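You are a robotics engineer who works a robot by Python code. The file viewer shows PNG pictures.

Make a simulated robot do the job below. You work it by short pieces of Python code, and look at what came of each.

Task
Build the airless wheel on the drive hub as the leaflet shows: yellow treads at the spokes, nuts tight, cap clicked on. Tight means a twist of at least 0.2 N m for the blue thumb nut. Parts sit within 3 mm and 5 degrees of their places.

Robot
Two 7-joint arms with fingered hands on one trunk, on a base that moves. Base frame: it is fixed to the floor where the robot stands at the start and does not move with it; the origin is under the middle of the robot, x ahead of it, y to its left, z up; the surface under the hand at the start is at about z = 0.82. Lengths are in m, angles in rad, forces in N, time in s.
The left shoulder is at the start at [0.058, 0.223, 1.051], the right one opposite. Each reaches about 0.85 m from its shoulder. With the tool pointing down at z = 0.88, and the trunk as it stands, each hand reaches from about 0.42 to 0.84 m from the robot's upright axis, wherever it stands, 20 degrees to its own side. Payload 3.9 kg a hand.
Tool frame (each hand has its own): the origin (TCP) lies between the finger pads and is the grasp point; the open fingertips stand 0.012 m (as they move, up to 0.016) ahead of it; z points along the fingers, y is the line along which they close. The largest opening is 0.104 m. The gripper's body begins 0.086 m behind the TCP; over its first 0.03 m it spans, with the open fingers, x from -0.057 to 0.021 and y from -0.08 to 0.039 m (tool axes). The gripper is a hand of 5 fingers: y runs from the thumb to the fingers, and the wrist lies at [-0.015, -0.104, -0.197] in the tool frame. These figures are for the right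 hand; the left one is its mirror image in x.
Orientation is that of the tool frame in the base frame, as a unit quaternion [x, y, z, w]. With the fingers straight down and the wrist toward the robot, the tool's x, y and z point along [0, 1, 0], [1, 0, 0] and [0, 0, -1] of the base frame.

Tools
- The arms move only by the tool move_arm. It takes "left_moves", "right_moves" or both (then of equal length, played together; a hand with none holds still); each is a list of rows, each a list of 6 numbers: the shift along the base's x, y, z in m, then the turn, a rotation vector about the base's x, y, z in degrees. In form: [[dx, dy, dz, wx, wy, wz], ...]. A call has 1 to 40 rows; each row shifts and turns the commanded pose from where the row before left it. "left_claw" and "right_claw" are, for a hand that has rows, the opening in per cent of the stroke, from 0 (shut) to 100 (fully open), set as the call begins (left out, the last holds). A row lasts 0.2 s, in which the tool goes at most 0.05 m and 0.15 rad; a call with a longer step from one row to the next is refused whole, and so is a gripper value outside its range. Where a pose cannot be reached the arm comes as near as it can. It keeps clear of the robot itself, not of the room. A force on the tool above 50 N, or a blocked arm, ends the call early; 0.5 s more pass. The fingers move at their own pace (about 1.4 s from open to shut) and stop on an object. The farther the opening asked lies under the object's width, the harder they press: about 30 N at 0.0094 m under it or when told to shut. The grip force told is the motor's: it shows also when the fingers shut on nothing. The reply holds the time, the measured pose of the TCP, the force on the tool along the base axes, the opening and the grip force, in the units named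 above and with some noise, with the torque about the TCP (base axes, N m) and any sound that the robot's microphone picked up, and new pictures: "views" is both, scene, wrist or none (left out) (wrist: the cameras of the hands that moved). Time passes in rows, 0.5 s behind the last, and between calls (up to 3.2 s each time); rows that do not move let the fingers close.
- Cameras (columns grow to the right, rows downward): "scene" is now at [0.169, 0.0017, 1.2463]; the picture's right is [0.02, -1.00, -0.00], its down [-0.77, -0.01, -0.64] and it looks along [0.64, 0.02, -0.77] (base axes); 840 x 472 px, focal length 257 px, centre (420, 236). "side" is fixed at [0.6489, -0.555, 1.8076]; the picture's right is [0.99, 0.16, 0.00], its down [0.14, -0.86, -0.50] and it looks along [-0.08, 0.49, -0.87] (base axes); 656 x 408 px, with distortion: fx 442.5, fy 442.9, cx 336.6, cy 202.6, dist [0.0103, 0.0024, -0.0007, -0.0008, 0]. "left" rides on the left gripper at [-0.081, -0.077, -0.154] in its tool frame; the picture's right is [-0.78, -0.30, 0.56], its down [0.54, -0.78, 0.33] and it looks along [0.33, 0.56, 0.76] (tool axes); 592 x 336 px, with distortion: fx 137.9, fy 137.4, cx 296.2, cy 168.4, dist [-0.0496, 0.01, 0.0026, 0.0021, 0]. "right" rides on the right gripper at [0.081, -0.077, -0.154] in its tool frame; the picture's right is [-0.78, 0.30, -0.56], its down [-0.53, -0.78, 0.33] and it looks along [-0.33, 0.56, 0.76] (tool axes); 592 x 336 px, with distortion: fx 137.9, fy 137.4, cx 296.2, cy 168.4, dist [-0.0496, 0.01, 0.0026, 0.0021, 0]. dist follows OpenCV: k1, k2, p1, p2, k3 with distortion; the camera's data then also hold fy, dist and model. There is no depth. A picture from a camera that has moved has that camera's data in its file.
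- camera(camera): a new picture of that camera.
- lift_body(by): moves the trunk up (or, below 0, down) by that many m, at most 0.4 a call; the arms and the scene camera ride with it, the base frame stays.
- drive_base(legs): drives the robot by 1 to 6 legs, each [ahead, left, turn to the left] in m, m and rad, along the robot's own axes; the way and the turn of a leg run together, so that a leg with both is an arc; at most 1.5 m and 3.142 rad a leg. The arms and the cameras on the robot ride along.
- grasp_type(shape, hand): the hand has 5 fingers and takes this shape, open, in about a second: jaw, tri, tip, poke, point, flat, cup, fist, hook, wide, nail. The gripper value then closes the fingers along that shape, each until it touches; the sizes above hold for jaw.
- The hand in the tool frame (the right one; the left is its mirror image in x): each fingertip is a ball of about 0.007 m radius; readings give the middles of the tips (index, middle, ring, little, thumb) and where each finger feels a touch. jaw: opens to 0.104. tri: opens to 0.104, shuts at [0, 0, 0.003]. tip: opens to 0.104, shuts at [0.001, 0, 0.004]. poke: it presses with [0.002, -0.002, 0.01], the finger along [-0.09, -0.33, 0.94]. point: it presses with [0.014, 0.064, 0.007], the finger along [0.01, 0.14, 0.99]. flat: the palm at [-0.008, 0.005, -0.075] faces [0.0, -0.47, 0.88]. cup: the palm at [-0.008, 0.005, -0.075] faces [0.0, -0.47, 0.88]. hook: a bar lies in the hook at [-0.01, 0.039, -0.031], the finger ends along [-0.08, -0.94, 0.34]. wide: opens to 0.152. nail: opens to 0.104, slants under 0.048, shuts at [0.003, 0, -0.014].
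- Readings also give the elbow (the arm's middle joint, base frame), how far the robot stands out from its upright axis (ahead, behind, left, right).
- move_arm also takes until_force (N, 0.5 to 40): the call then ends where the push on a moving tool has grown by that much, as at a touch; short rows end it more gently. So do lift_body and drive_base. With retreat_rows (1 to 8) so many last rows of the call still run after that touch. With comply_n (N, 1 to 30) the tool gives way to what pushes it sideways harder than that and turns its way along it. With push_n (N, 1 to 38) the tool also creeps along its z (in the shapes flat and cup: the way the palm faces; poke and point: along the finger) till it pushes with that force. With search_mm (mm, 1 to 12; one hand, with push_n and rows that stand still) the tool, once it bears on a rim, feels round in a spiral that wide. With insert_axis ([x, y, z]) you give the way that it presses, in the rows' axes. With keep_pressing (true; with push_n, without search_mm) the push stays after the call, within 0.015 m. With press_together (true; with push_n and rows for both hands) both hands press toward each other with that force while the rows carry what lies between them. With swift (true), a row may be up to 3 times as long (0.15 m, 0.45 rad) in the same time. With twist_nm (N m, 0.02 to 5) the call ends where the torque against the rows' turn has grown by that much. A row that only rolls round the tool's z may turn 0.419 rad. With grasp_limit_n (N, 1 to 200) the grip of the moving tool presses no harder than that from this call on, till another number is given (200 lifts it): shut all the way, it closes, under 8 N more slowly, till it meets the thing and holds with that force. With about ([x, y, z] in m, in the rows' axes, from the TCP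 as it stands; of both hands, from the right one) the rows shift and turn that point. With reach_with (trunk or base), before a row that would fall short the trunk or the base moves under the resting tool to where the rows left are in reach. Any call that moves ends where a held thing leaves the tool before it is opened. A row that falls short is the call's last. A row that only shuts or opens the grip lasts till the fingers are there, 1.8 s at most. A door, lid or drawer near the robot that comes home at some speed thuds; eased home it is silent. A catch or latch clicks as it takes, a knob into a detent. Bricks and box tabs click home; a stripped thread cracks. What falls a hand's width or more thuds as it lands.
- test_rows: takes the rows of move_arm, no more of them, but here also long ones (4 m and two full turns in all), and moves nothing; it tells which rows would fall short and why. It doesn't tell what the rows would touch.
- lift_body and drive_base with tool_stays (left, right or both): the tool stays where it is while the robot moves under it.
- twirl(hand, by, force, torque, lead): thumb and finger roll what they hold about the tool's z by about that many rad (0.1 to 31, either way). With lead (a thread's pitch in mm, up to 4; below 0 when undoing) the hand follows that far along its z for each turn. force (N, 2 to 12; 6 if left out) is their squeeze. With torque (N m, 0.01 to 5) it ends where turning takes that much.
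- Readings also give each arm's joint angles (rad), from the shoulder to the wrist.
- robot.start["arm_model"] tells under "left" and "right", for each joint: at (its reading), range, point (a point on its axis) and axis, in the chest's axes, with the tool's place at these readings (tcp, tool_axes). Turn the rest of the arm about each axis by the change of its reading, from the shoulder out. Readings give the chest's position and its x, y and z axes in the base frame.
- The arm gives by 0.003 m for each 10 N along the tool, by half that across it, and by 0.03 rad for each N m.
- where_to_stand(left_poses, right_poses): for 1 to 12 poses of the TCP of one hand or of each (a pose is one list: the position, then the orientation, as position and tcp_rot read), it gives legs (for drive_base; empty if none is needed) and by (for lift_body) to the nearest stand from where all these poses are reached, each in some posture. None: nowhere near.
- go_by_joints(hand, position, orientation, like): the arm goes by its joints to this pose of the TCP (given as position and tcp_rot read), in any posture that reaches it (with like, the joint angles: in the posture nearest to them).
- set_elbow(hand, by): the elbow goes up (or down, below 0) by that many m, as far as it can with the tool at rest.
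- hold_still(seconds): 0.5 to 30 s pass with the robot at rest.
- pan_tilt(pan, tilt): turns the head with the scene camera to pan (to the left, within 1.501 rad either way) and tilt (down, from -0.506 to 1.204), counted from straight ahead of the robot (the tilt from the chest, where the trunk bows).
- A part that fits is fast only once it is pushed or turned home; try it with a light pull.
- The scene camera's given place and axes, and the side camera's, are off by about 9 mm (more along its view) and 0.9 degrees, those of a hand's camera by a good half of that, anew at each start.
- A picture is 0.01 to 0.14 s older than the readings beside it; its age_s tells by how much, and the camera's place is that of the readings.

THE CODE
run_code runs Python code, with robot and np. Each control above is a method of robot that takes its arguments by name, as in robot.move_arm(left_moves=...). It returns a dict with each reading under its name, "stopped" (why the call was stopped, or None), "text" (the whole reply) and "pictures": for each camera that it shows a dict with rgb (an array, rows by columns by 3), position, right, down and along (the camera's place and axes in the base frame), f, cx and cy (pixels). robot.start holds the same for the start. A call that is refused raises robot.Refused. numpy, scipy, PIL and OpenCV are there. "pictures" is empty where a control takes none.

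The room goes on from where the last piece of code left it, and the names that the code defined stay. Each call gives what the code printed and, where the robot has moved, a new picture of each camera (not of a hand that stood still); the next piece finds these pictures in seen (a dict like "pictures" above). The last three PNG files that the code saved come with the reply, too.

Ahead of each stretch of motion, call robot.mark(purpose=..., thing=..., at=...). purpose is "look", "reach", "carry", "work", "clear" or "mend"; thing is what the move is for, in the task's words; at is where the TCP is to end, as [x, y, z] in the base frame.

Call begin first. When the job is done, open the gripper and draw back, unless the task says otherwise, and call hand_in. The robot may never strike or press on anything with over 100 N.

Request:
begin()

```text
The code runs in /workdir/runs/start0.
t: 0.0
left_position: [0.5663, 0.1682, 1.1427]
left_tcp_rot: [0.706, 0.708, -0.001, 0.0]
left_contact_force: [-0.2, 0.4, -0.4]
left_moment: [0.02, 0.0, 0.02]
left_gripper_width: 0.1036
left_grip_force: 0.1
left_shape: jaw
left_fingertips: [[-0.0056, 0.0579, 0.0028], [0.0108, 0.0588, 0.0037], [0.0276, 0.0599, 0.0002], [0.0426, 0.0566, -0.0196], [0.0005, -0.0595, 0.0027]]
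left_joint angles: [1.897, 0.445, -0.789, 1.457, 1.019, -2.012, 0.709]
left_elbow: [0.3531, 0.3516, 1.1111]
right_position: [0.4356, -0.165, 1.1266]
right_tcp_rot: [0.707, 0.707, -0.001, 0.0]
right_contact_force: [0.0, -0.7, -0.3]
right_moment: [0.01, -0.01, 0.02]
right_gripper_width: 0.1038
right_grip_force: 0.1
right_shape: jaw
right_fingertips: [[0.0063, 0.0581, 0.0031], [-0.0106, 0.0593, 0.0045], [-0.0277, 0.0592, -0.0003], [-0.0424, 0.0572, -0.0184], [-0.0002, -0.0594, 0.0024]]
right_joint angles: [2.063, 0.705, -0.974, 1.944, 1.47, -2.012, 1.145]
right_elbow: [0.3032, -0.4204, 1.1449]
trunk travel left (down, up): [-0.175, 0.216]
robot x, y, heading: [-0.0009, 0.0026, 0.001]
stands out: [0.642, 0.423, 0.432, 0.499]
chest position: [0.0199, -0.0007, 1.0569]
chest axes: [[0.9857, 0.0, -0.1688], [0.0, 1.0, 0.0002], [0.1688, -0.0002, 0.9857]]
head pan, tilt: [0.021, 0.712]
at 0 s; pictures: scene, right, left, side
```

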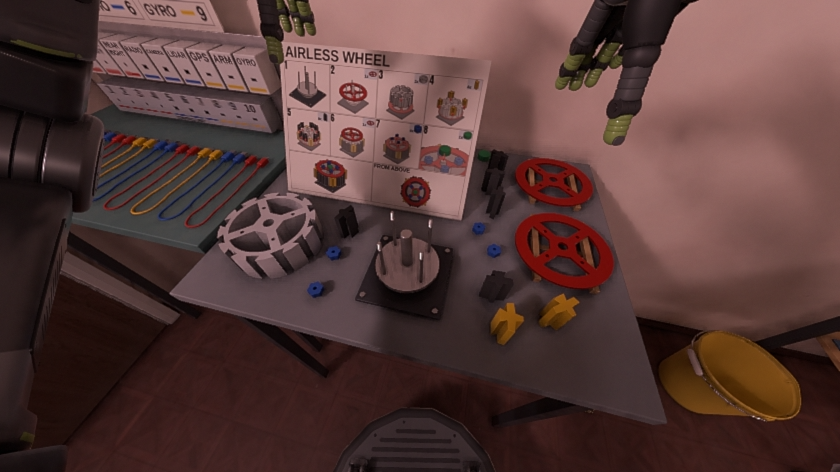

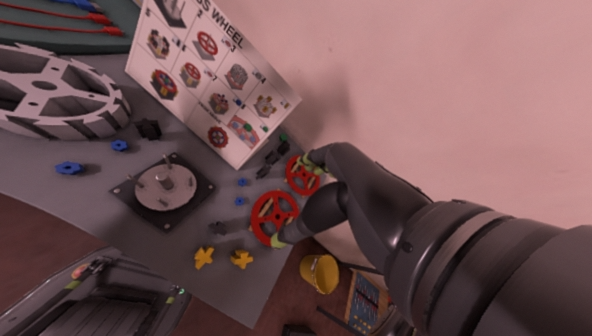

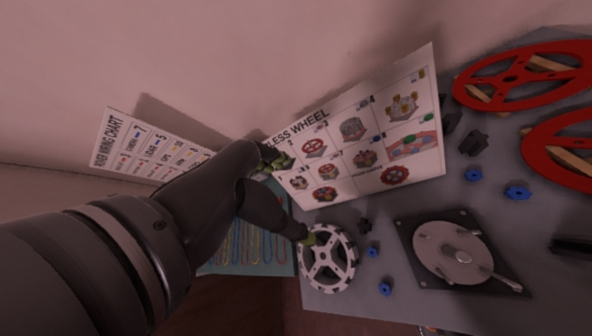

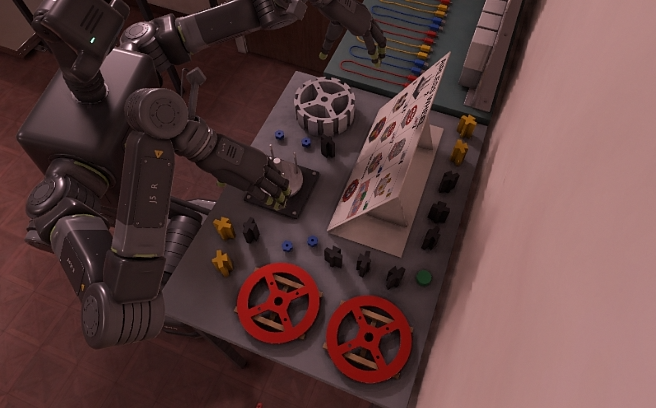

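```python
import numpy as np, cv2
from PIL import Image
print(robot.start.keys())
P=robot.start['pictures']
for k,v in P.items():
    print(k,{a:(b if a!='rgb' else b.shape) for a,b in v.items()})
def crop(p,x0,y0,x1,y1,s,name,gain=1.0,gamma=1.0):
    im=(p['rgb'] if isinstance(p,dict) else p)[y0:y1,x0:x1].astype(np.float32)
    im=(np.clip(im*gain/255,0,1)**gamma*255).astype(np.uint8)
    im=cv2.resize(im,None,fx=s,fy=s,interpolation=cv2.INTER_CUBIC)
    Image.fromarray(im).save(name)
crop(P['scene'],270,35,500,225,5,'a.png',1.3)
crop(P['scene'],200,140,640,360,3,'b.png',1.5,0.8)
crop(P['side'],190,50,510,400,4,'c.png',1.5,0.8)
print(robot.start['arm_model'])
```

```text
dict_keys(['stopped', 'text', 't', 'left_position', 'left_tcp_rot', 'left_contact_force', 'left_moment', 'left_gripper_width', 'left_grip_force', 'left_shape', 'left_fingertips', 'left_joint angles', 'left_elbow', 'right_position', 'right_tcp_rot', 'right_contact_force', 'right_moment', 'right_gripper_width', 'right_grip_force', 'right_shape', 'right_fingertips', 'right_joint angles', 'right_elbow', 'trunk travel left (down, up)', 'robot x, y, heading', 'stands out', 'chest position', 'chest axes', 'head pan, tilt', 'pictures', 'arm_model'])
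scene {'position': array([0.169 , 0.0017, 1.2463]), 'right': array([ 0.0209, -0.9998, -0.0038]), 'down': array([-0.7713, -0.0137, -0.6363]), 'along': array([ 0.6361,  0.0163, -0.7715]), 'f': 256.6, 'cx': 420.0, 'cy': 236.0, 'age_s': 0.036, 'rgb': (472, 840, 3)}
right {'position': array([ 0.3579, -0.0852,  1.282 ]), 'right': array([ 0.2965, -0.7768,  0.5557]), 'down': array([-0.778 , -0.534 , -0.3313]), 'along': array([ 0.5539, -0.334 , -0.7626]), 'f': 137.9, 'cx': 296.2, 'cy': 168.4, 'fy': 137.4, 'dist': array([-0.0496,  0.01  ,  0.0026,  0.0021,  0.    ]), 'model': 'radial', 'age_s': 0.015, 'rgb': (336, 592, 3)}
left {'position': array([0.4886, 0.0886, 1.2973]), 'right': array([-0.2962, -0.7762, -0.5567]), 'down': array([-0.7775,  0.5344, -0.3315]), 'along': array([ 0.5547,  0.3346, -0.7617]), 'f': 137.9, 'cx': 296.2, 'cy': 168.4, 'fy': 137.4, 'dist': array([-0.0496,  0.01  ,  0.0026,  0.0021,  0.    ]), 'model': 'radial', 'age_s': 0.047, 'rgb': (336, 592, 3)}
side {'position': array([ 0.6489, -0.555 ,  1.8076]), 'right': array([0.987 , 0.1606, 0.    ]), 'down': array([ 0.1394, -0.8564, -0.4972]), 'along': array([-0.0799,  0.4907, -0.8677]), 'f': 442.5, 'cx': 336.6, 'cy': 202.6, 'fy': 442.9, 'dist': array([ 0.0103,  0.0024, -0.0007, -0.0008,  0.    ]), 'model': 'radial', 'age_s': 0.078, 'rgb': (408, 656, 3)}
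{'left': {'at': [1.89735, 0.44576, -0.78976, 1.45683, 1.01875, -2.01306, 0.70895], 'range': [[-1.15192, 2.96706], [-0.40143, 2.56563], [-2.56563, 2.56563], [0.03491, 2.51327], [-2.86234, 2.86234], [-2.00713, 2.00713], [-3.00197, 3.00197]], 'point': [[0.0375, 0.1538, 0.0003], [0.0375, 0.2233, 0.0003], [0.1215, 0.2657, 0.0289], [0.3185, 0.3517, 0.111], [0.3508, 0.3049, 0.1919], [0.3835, 0.1841, 0.355], [0.4235, 0.1841, 0.3173]], 'axis': [[0.0, -1.0, 0.0002], [-0.3229, 0.0002, 0.9464], [-0.8539, -0.4312, -0.2913], [0.5166, -0.6354, -0.5739], [-0.1591, 0.5874, -0.7935], [-0.4454, -0.76, -0.4733], [-0.7282, 0.0, 0.6854]], 'slides': [False, False, False, False, False, False, False], 'tcp': [0.5198, 0.1691, 0.1783], 'tool_axes': [[-0.001, 1.0, -0.001], [0.9856, 0.0011, 0.1691], [0.1691, -0.0008, -0.9856]]}, 'right': {'at': [2.0635, 0.70441, -0.9732, 1.94447, 1.47027, -2.01202, 1.14406], 'range': [[-1.15192, 2.96706], [-0.40143, 2.56563], [-2.56563, 2.56563], [0.03491, 2.51327], [-2.86234, 2.86234], [-2.00713, 2.00713], [-3.00197, 3.00197]], 'point': [[0.0375, -0.1533, 0.0004], [0.0375, -0.2228, 0.0004], [0.1034, -0.2865, 0.036], [0.2613, -0.4224, 0.134], [0.2699, -0.3502, 0.2009], [0.2586, -0.181, 0.3172], [0.2987, -0.1809, 0.2795]], 'axis': [[0.0, -1.0, 0.0002], [0.4749, -0.0002, -0.88], [0.6705, -0.6476, 0.362], [-0.7133, -0.4286, 0.5545], [-0.0549, 0.8229, 0.5655], [0.6236, -0.4141, 0.6631], [0.7286, 0.0003, -0.685]], 'slides': [False, False, False, False, False, False, False], 'tcp': [0.395, -0.1659, 0.1405], 'tool_axes': [[-0.0001, 1.0, 0.0003], [0.9855, 0.0, 0.1696], [0.1696, 0.0003, -0.9855]]}}
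at 0 s; pictures: a.png, b.png, c.png
```

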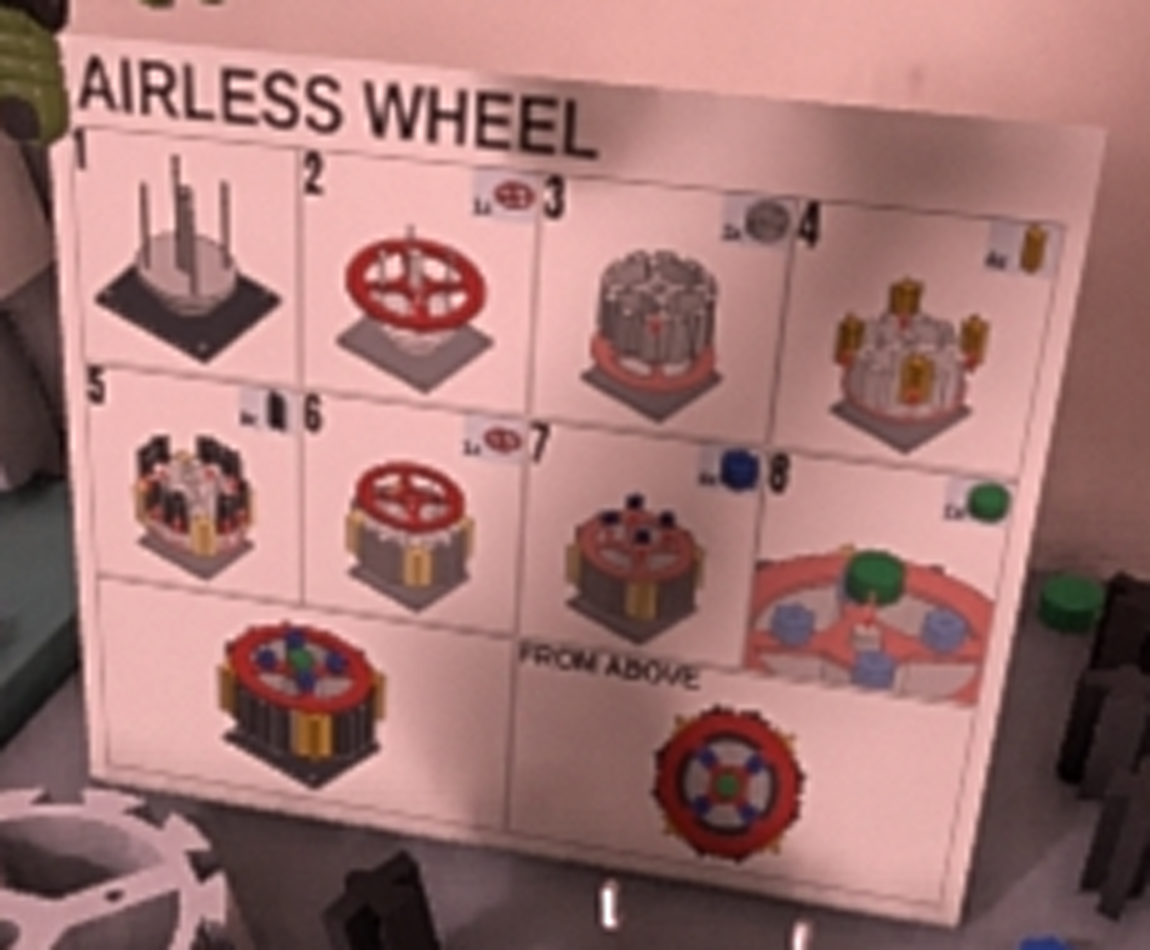

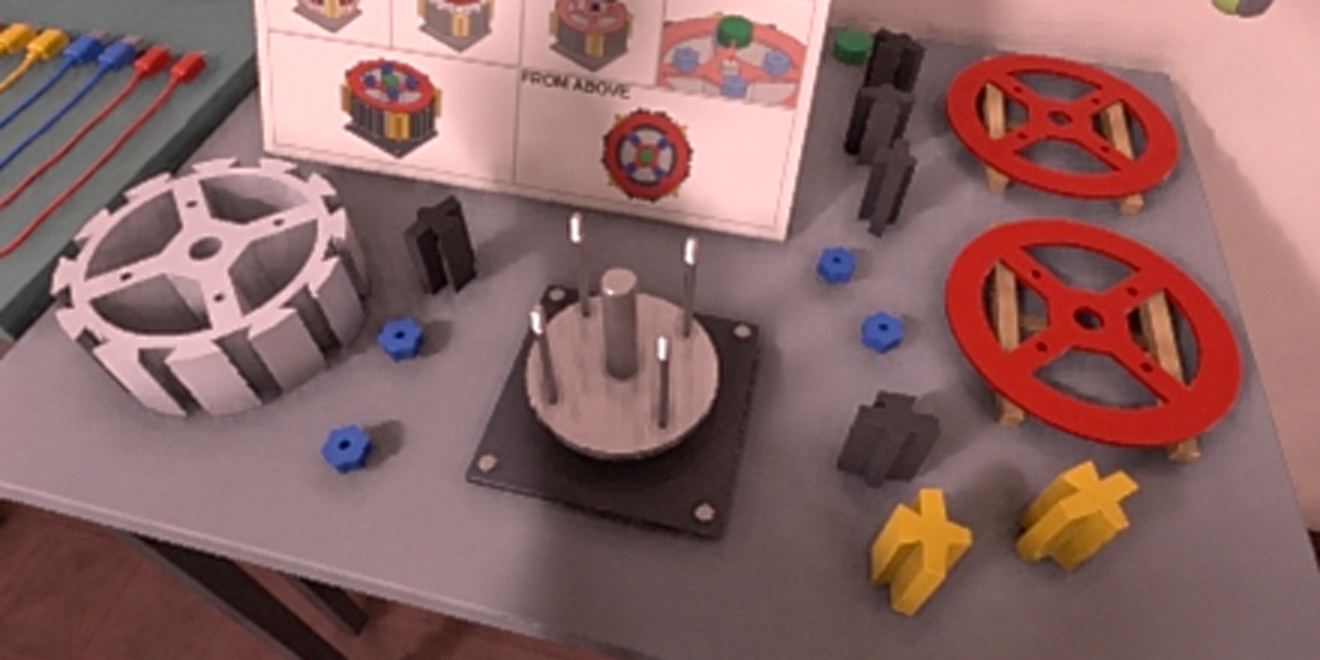

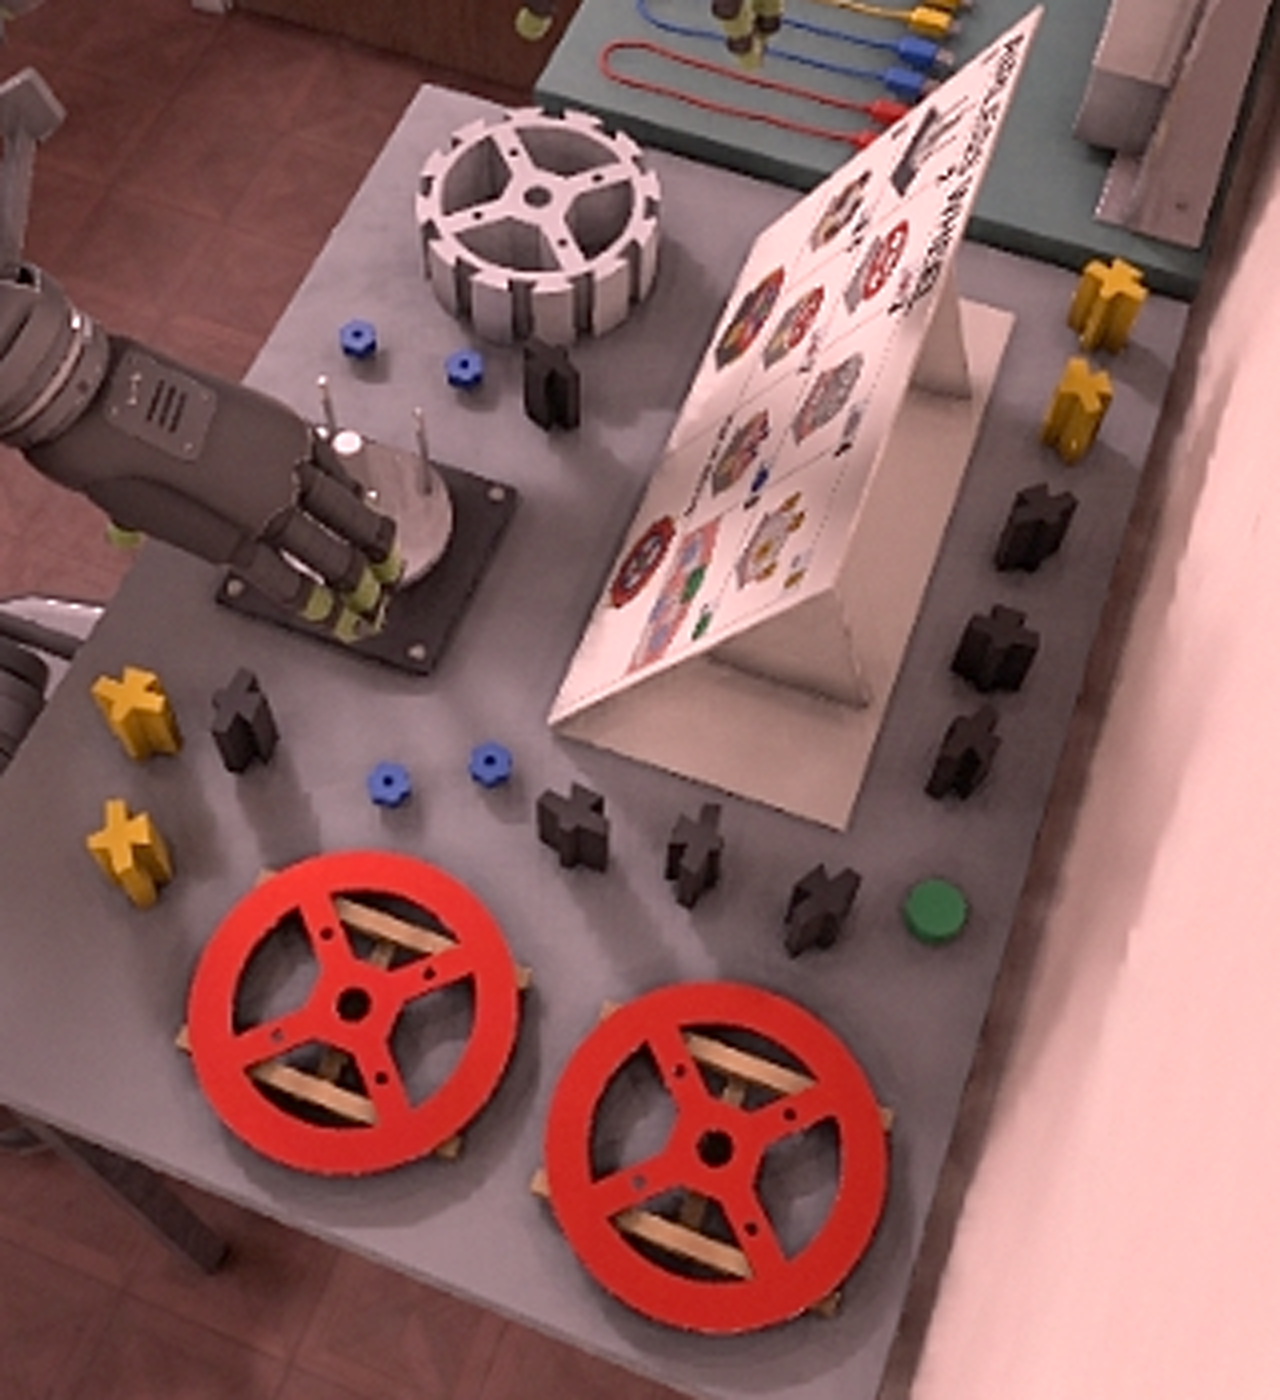

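```python
import time
def snap(cam,n=6):
    ims=[];ps=[]
    for i in range(n):
        r=robot.camera(camera=cam)
        p=r['pictures'][cam]; ims.append(p['rgb'].astype(np.float32)); ps.append(p)
    q=dict(ps[-1]); q['rgb']=np.mean(ims,0)
    for k in ('position','right','down','along'): q[k]=np.mean([a[k] for a in ps],0)
    q['cam']=cam; q['r']={k:v for k,v in r.items() if k!='pictures'}
    return q
t0=time.time()
S0={c:snap(c) for c in ('scene','side','left','right')}
print(time.time()-t0, S0['right']['r']['text'])
crop(S0['scene'],270,35,500,225,6,'a.png',1.3)
crop(S0['left'],260,20,592,336,4,'b.png',1.5,0.8)
crop(S0['right'],0,0,330,290,4,'c.png',1.5,0.8)
```

```text
11.101274490356445 taken
at 0 s; pictures: a.png, b.png, c.png
```

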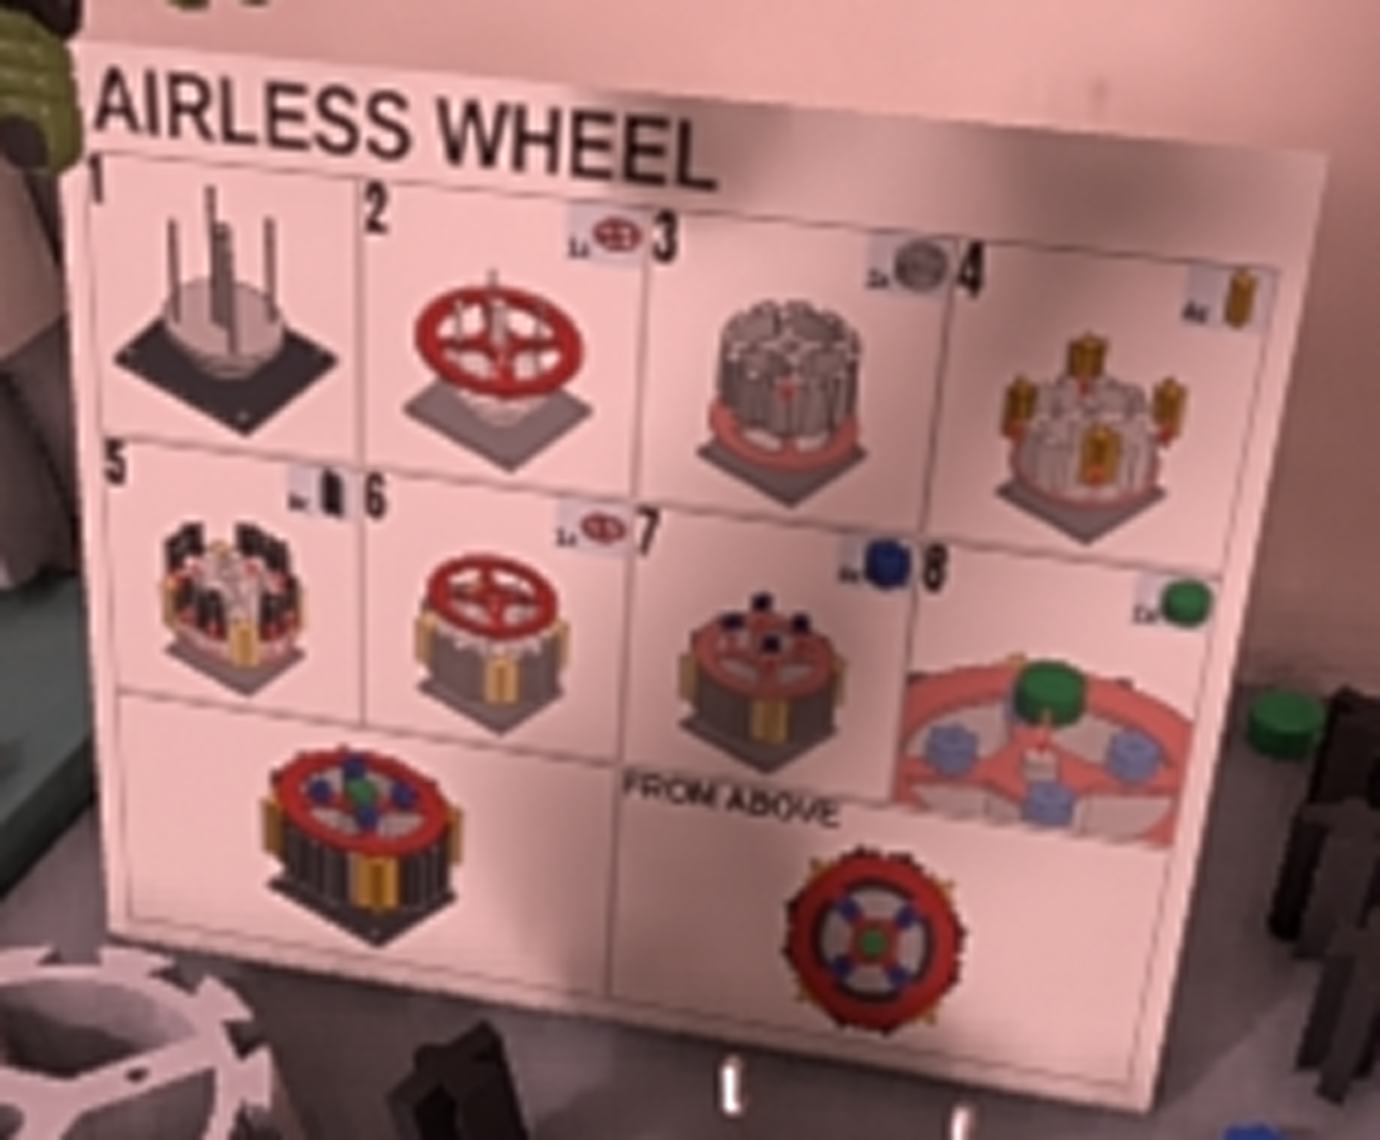

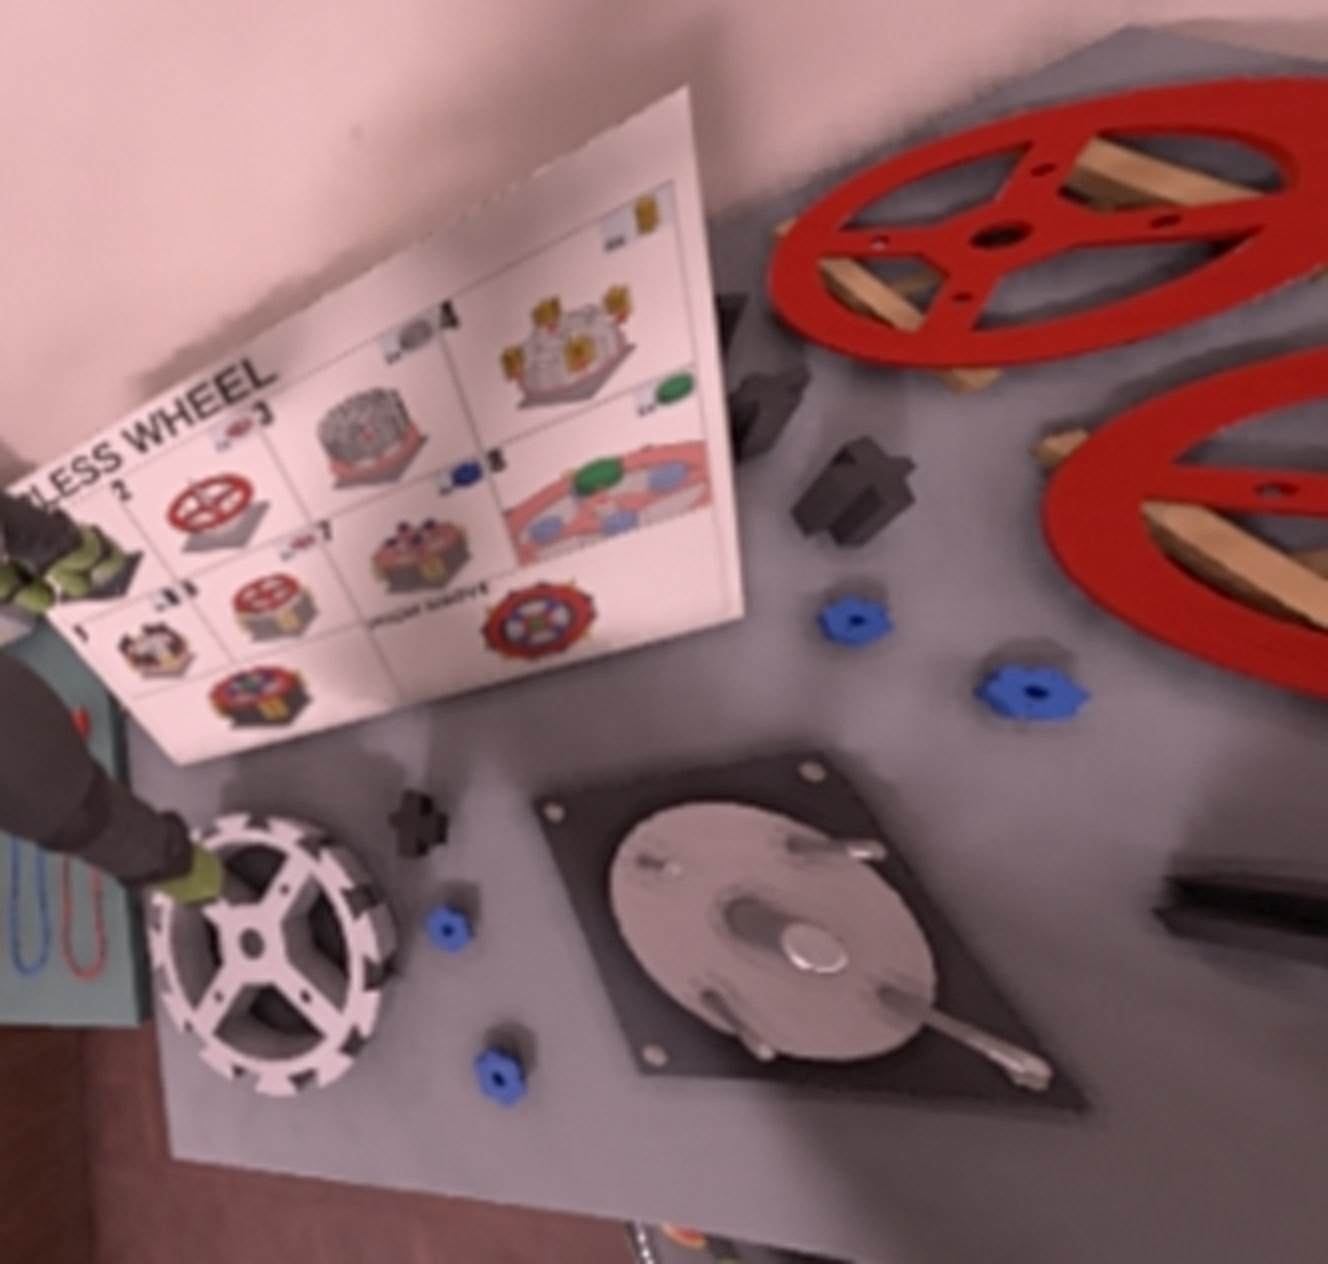

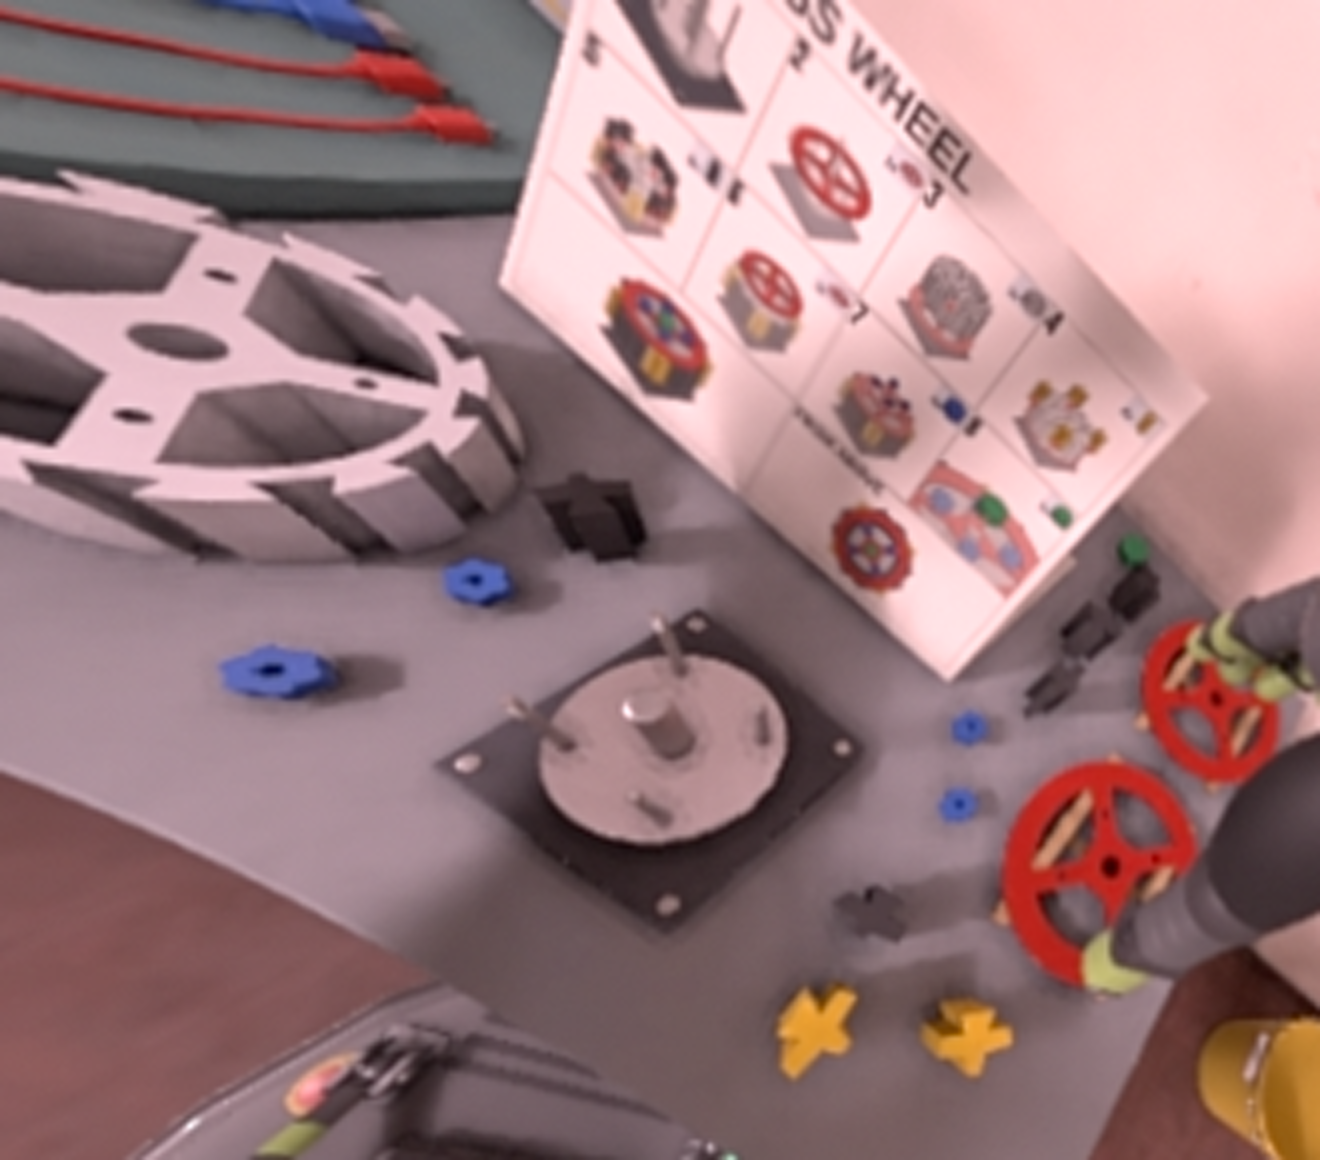

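```python
from scipy.spatial.transform import Rotation as Rot
from scipy.optimize import least_squares
np.set_printoptions(precision=4,suppress=True,linewidth=160)
def camRT(p):
    R=np.array([p['right'],p['down'],p['along']]).T
    u,s,vt=np.linalg.svd(R); R=u@vt
    return R,np.array(p['position'],float)
CAL={c:np.zeros(6) for c in ('scene','side','left','right')}
def pose(p,cal=None):
    if 'Rfix' in p and cal is None: return p['Rfix'],p['tfix']
    R,t=camRT(p); c=CAL[p['cam']] if cal is None else cal
    return R@Rot.from_rotvec(c[:3]).as_matrix(), t+R@c[3:]
def projRT(p,X,R,t):
    X=np.asarray(X,float); q=(X-t)@R
    x=q[...,0]/q[...,2]; y=q[...,1]/q[...,2]
    if 'dist' in p:
        k1,k2,p1,p2,k3=p['dist']; r2=x*x+y*y; g=1+k1*r2+k2*r2**2+k3*r2**3
        x,y=x*g+2*p1*x*y+p2*(r2+2*x*x), y*g+p1*(r2+2*y*y)+2*p2*x*y
    return np.stack([p['f']*x+p['cx']-.5,p.get('fy',p['f'])*y+p['cy']-.5],-1)
def proj(p,X,cal=None):
    R,t=pose(p,cal); return projRT(p,X,R,t)
def ray(p,uv,cal=None):
    R,t=pose(p,cal); uv=np.asarray(uv,float)
    xd=(uv[...,0]+.5-p['cx'])/p['f']; yd=(uv[...,1]+.5-p['cy'])/p.get('fy',p['f'])
    x,y=xd.copy(),yd.copy()
    if 'dist' in p:
        k1,k2,p1,p2,k3=p['dist']
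        for i in range(60):
            r2=x*x+y*y; g=1+k1*r2+k2*r2**2+k3*r2**3
            x,y=(xd-2*p1*x*y-p2*(r2+2*x*x))/g,(yd-p1*(r2+2*y*y)-2*p2*x*y)/g
    d=np.stack([x,y,np.ones_like(x)],-1)@R.T
    return t,d/np.linalg.norm(d,axis=-1,keepdims=True)
def onz(p,uv,z):
    t,d=ray(p,uv); return t+d*((z-t[2])/d[...,2])[...,None]
def tri(obs):
    A=np.zeros((3,3));b=np.zeros(3)
    for p,uv in obs:
        t,d=ray(p,uv); M=np.eye(3)-np.outer(d,d); A+=M;b+=M@t
    return np.linalg.solve(A,b)
def tone(im,gain=1.3,gamma=0.8):
    return (np.clip(im.astype(np.float32)*gain/255,0,1)**gamma*255).astype(np.uint8)
def zoom(p,x0,y0,x1,y1,s,name=None,gain=1.3,gamma=0.8,pts=None,lines=None,step=10):
    H,W=p['rgb'].shape[:2]; x0=max(0,int(x0));y0=max(0,int(y0));x1=min(W,int(x1));y1=min(H,int(y1))
    im=cv2.resize(p['rgb'][y0:y1,x0:x1].astype(np.float32),None,fx=s,fy=s,interpolation=cv2.INTER_CUBIC)
    im=np.ascontiguousarray(tone(im,gain,gamma))
    T=lambda u:(np.asarray(u)-[x0,y0]+.5)*s-.5
    for x in range((x0//step+1)*step,x1,step):
        X=int(round(T([x,0])[0])); cv2.line(im,(X,0),(X,8),(0,255,255),1); cv2.putText(im,str(x),(X-12,20),0,0.4,(0,255,255),1)
    for y in range((y0//step+1)*step,y1,step):
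        Y=int(round(T([0,y])[1])); cv2.line(im,(0,Y),(8,Y),(0,255,255),1); cv2.putText(im,str(y),(10,Y+4),0,0.4,(0,255,255),1)
    if pts is not None:
        for u in np.reshape(pts,(-1,2)):
            if np.all(np.abs(u)<5000): cv2.drawMarker(im,tuple(int(round(a)) for a in T(u)),(0,255,0),cv2.MARKER_CROSS,7,1)
    if lines is not None:
        for L in lines:
            if np.all(np.abs(L)<5000): cv2.polylines(im,[np.round(T(L)*16).astype(np.int32)],False,(0,255,0),1,cv2.LINE_AA,4)
    if name: Image.fromarray(im).save(name)
    return im
def ortho(p,c,half,z,res=0.00025,name=None,gain=1.3,gamma=0.8,lines=None,pts=None,step=0.01):
    # top view: up=+x, left=+y
    n=int(round(2*half/res)); ii,jj=np.mgrid[0:n,0:n]
    X=np.stack([c[0]+half-(ii+.5)*res,c[1]+half-(jj+.5)*res,np.full(ii.shape,z)],-1)
    uv=proj(p,X).astype(np.float32)
    im=np.ascontiguousarray(tone(cv2.remap(p['rgb'].astype(np.float32),uv[...,0],uv[...,1],cv2.INTER_CUBIC),gain,gamma))
    T=lambda q:np.stack([(c[1]+half-np.asarray(q)[...,1])/res-.5,(c[0]+half-np.asarray(q)[...,0])/res-.5],-1)
    for k in range(int(np.ceil((c[1]-half)/step)),int((c[1]+half)//step)+1):
        Xp=int(round(T([0,k*step])[0])); cv2.line(im,(Xp,0),(Xp,8),(0,255,255),1); cv2.putText(im,'%d'%round(k*step*1000),(Xp-14,20),0,0.35,(0,255,255),1)
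    for k in range(int(np.ceil((c[0]-half)/step)),int((c[0]+half)//step)+1):
        Yp=int(round(T([k*step,0])[1])); cv2.line(im,(0,Yp),(8,Yp),(0,255,255),1); cv2.putText(im,'%d'%round(k*step*1000),(10,Yp+4),0,0.35,(0,255,255),1)
    if lines is not None:
        for L in lines: cv2.polylines(im,[np.round(T(L)*16).astype(np.int32)],False,(0,255,0),1,cv2.LINE_AA,4)
    if pts is not None:
        for u in pts: cv2.drawMarker(im,tuple(int(round(a)) for a in T(u)),(0,255,0),cv2.MARKER_CROSS,9,1)
    if name: Image.fromarray(im).save(name)
    return im
def save(name,ims,ncol=None):
    ncol=ncol or len(ims); h=max(i.shape[0] for i in ims); w=max(i.shape[1] for i in ims)
    nr=(len(ims)+ncol-1)//ncol; out=np.zeros((nr*(h+4),ncol*(w+4),3),np.uint8)
    for k,i in enumerate(ims):
        r,c=divmod(k,ncol); out[r*(h+4):r*(h+4)+i.shape[0],c*(w+4):c*(w+4)+i.shape[1]]=i
    Image.fromarray(out).save(name)
zoom(S0['scene'],345,200,465,325,10,'a.png')
zoom(S0['scene'],210,185,365,305,9,'b.png')
zoom(S0['scene'],465,145,625,350,7,'c.png')
```

```text
at 0 s; pictures: a.png, b.png, c.png
```

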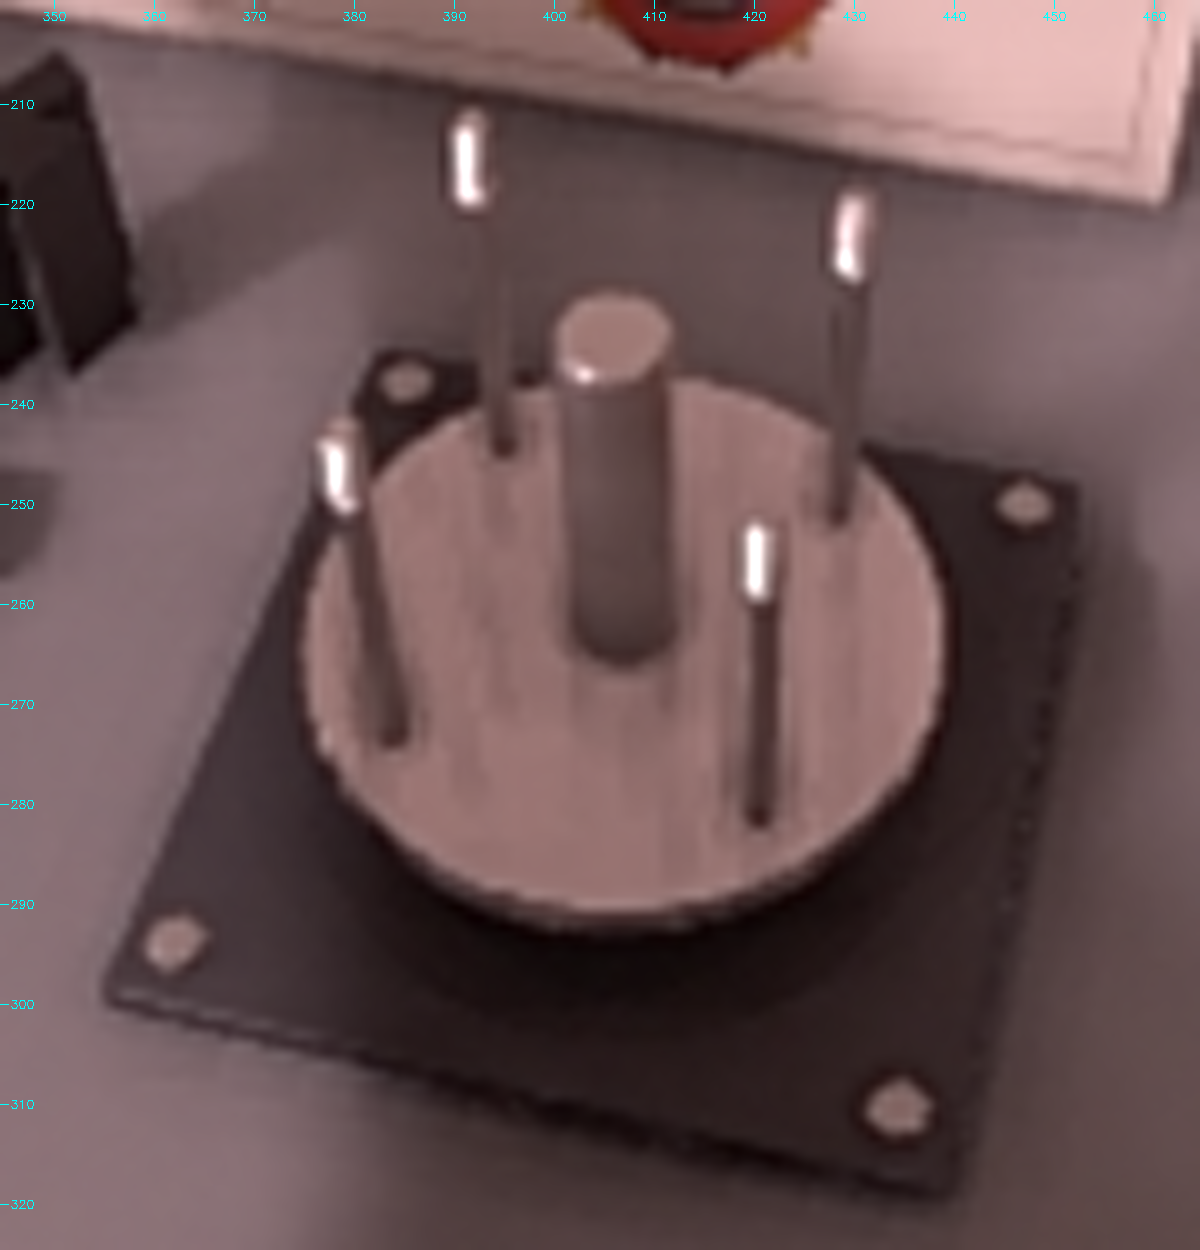

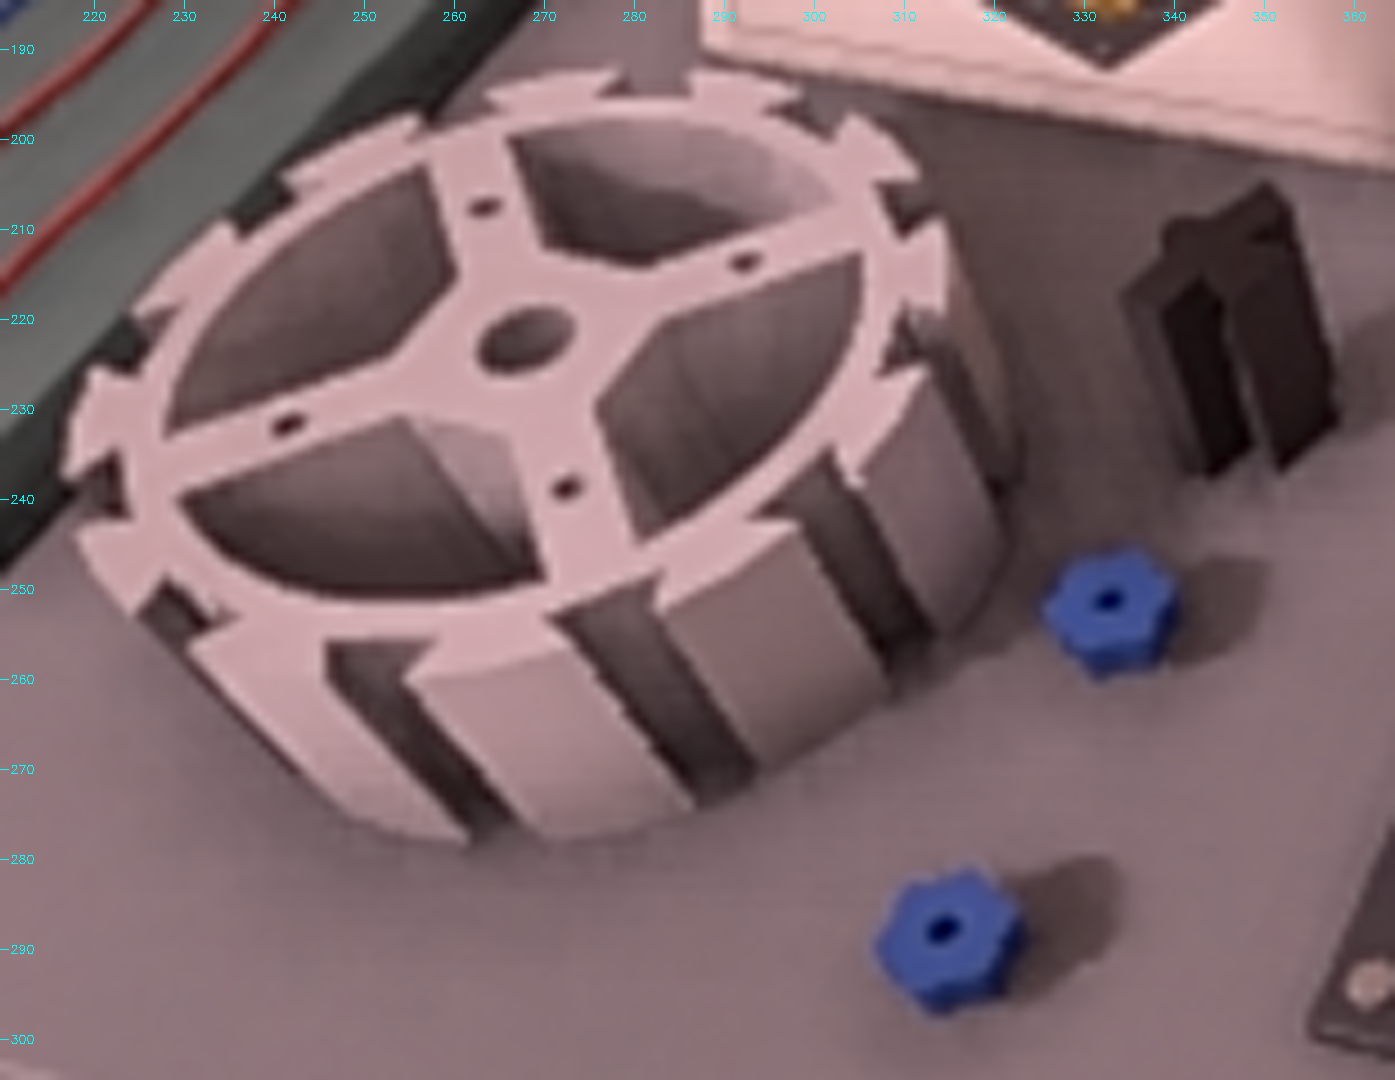

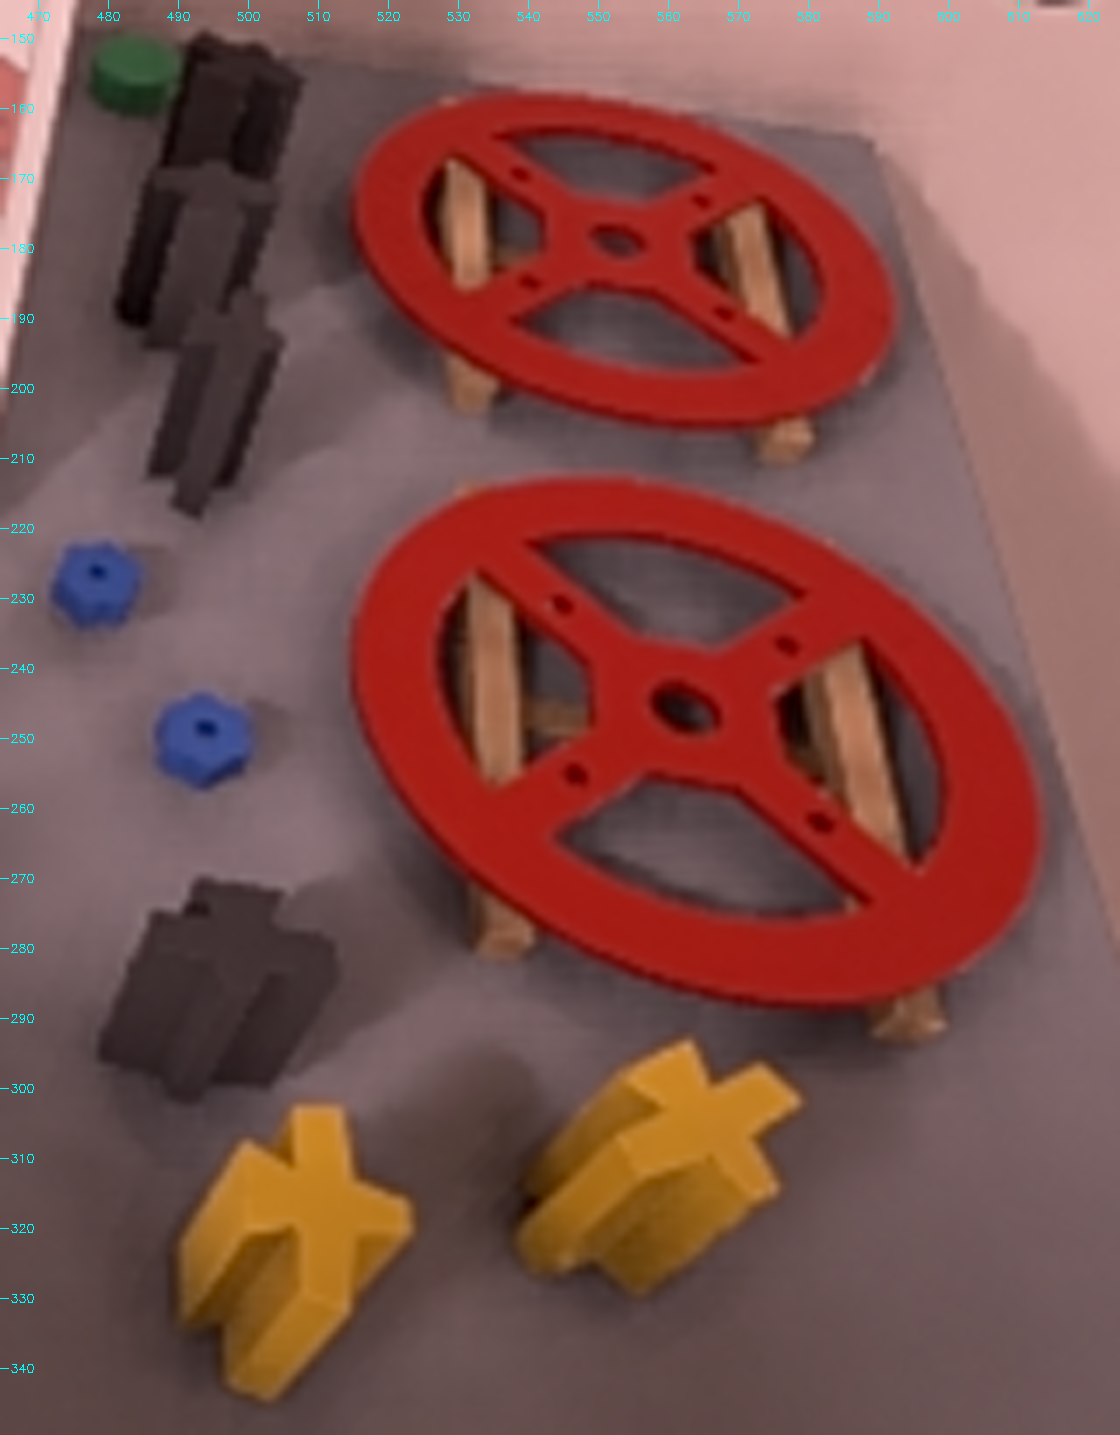

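```python
zoom(S0['side'],235,65,375,230,8,'a.png')
zoom(S0['side'],205,205,440,390,6,'b.png')
zoom(S0['side'],315,40,495,295,5,'c.png')
```

```text
at 0 s; pictures: a.png, b.png, c.png
```

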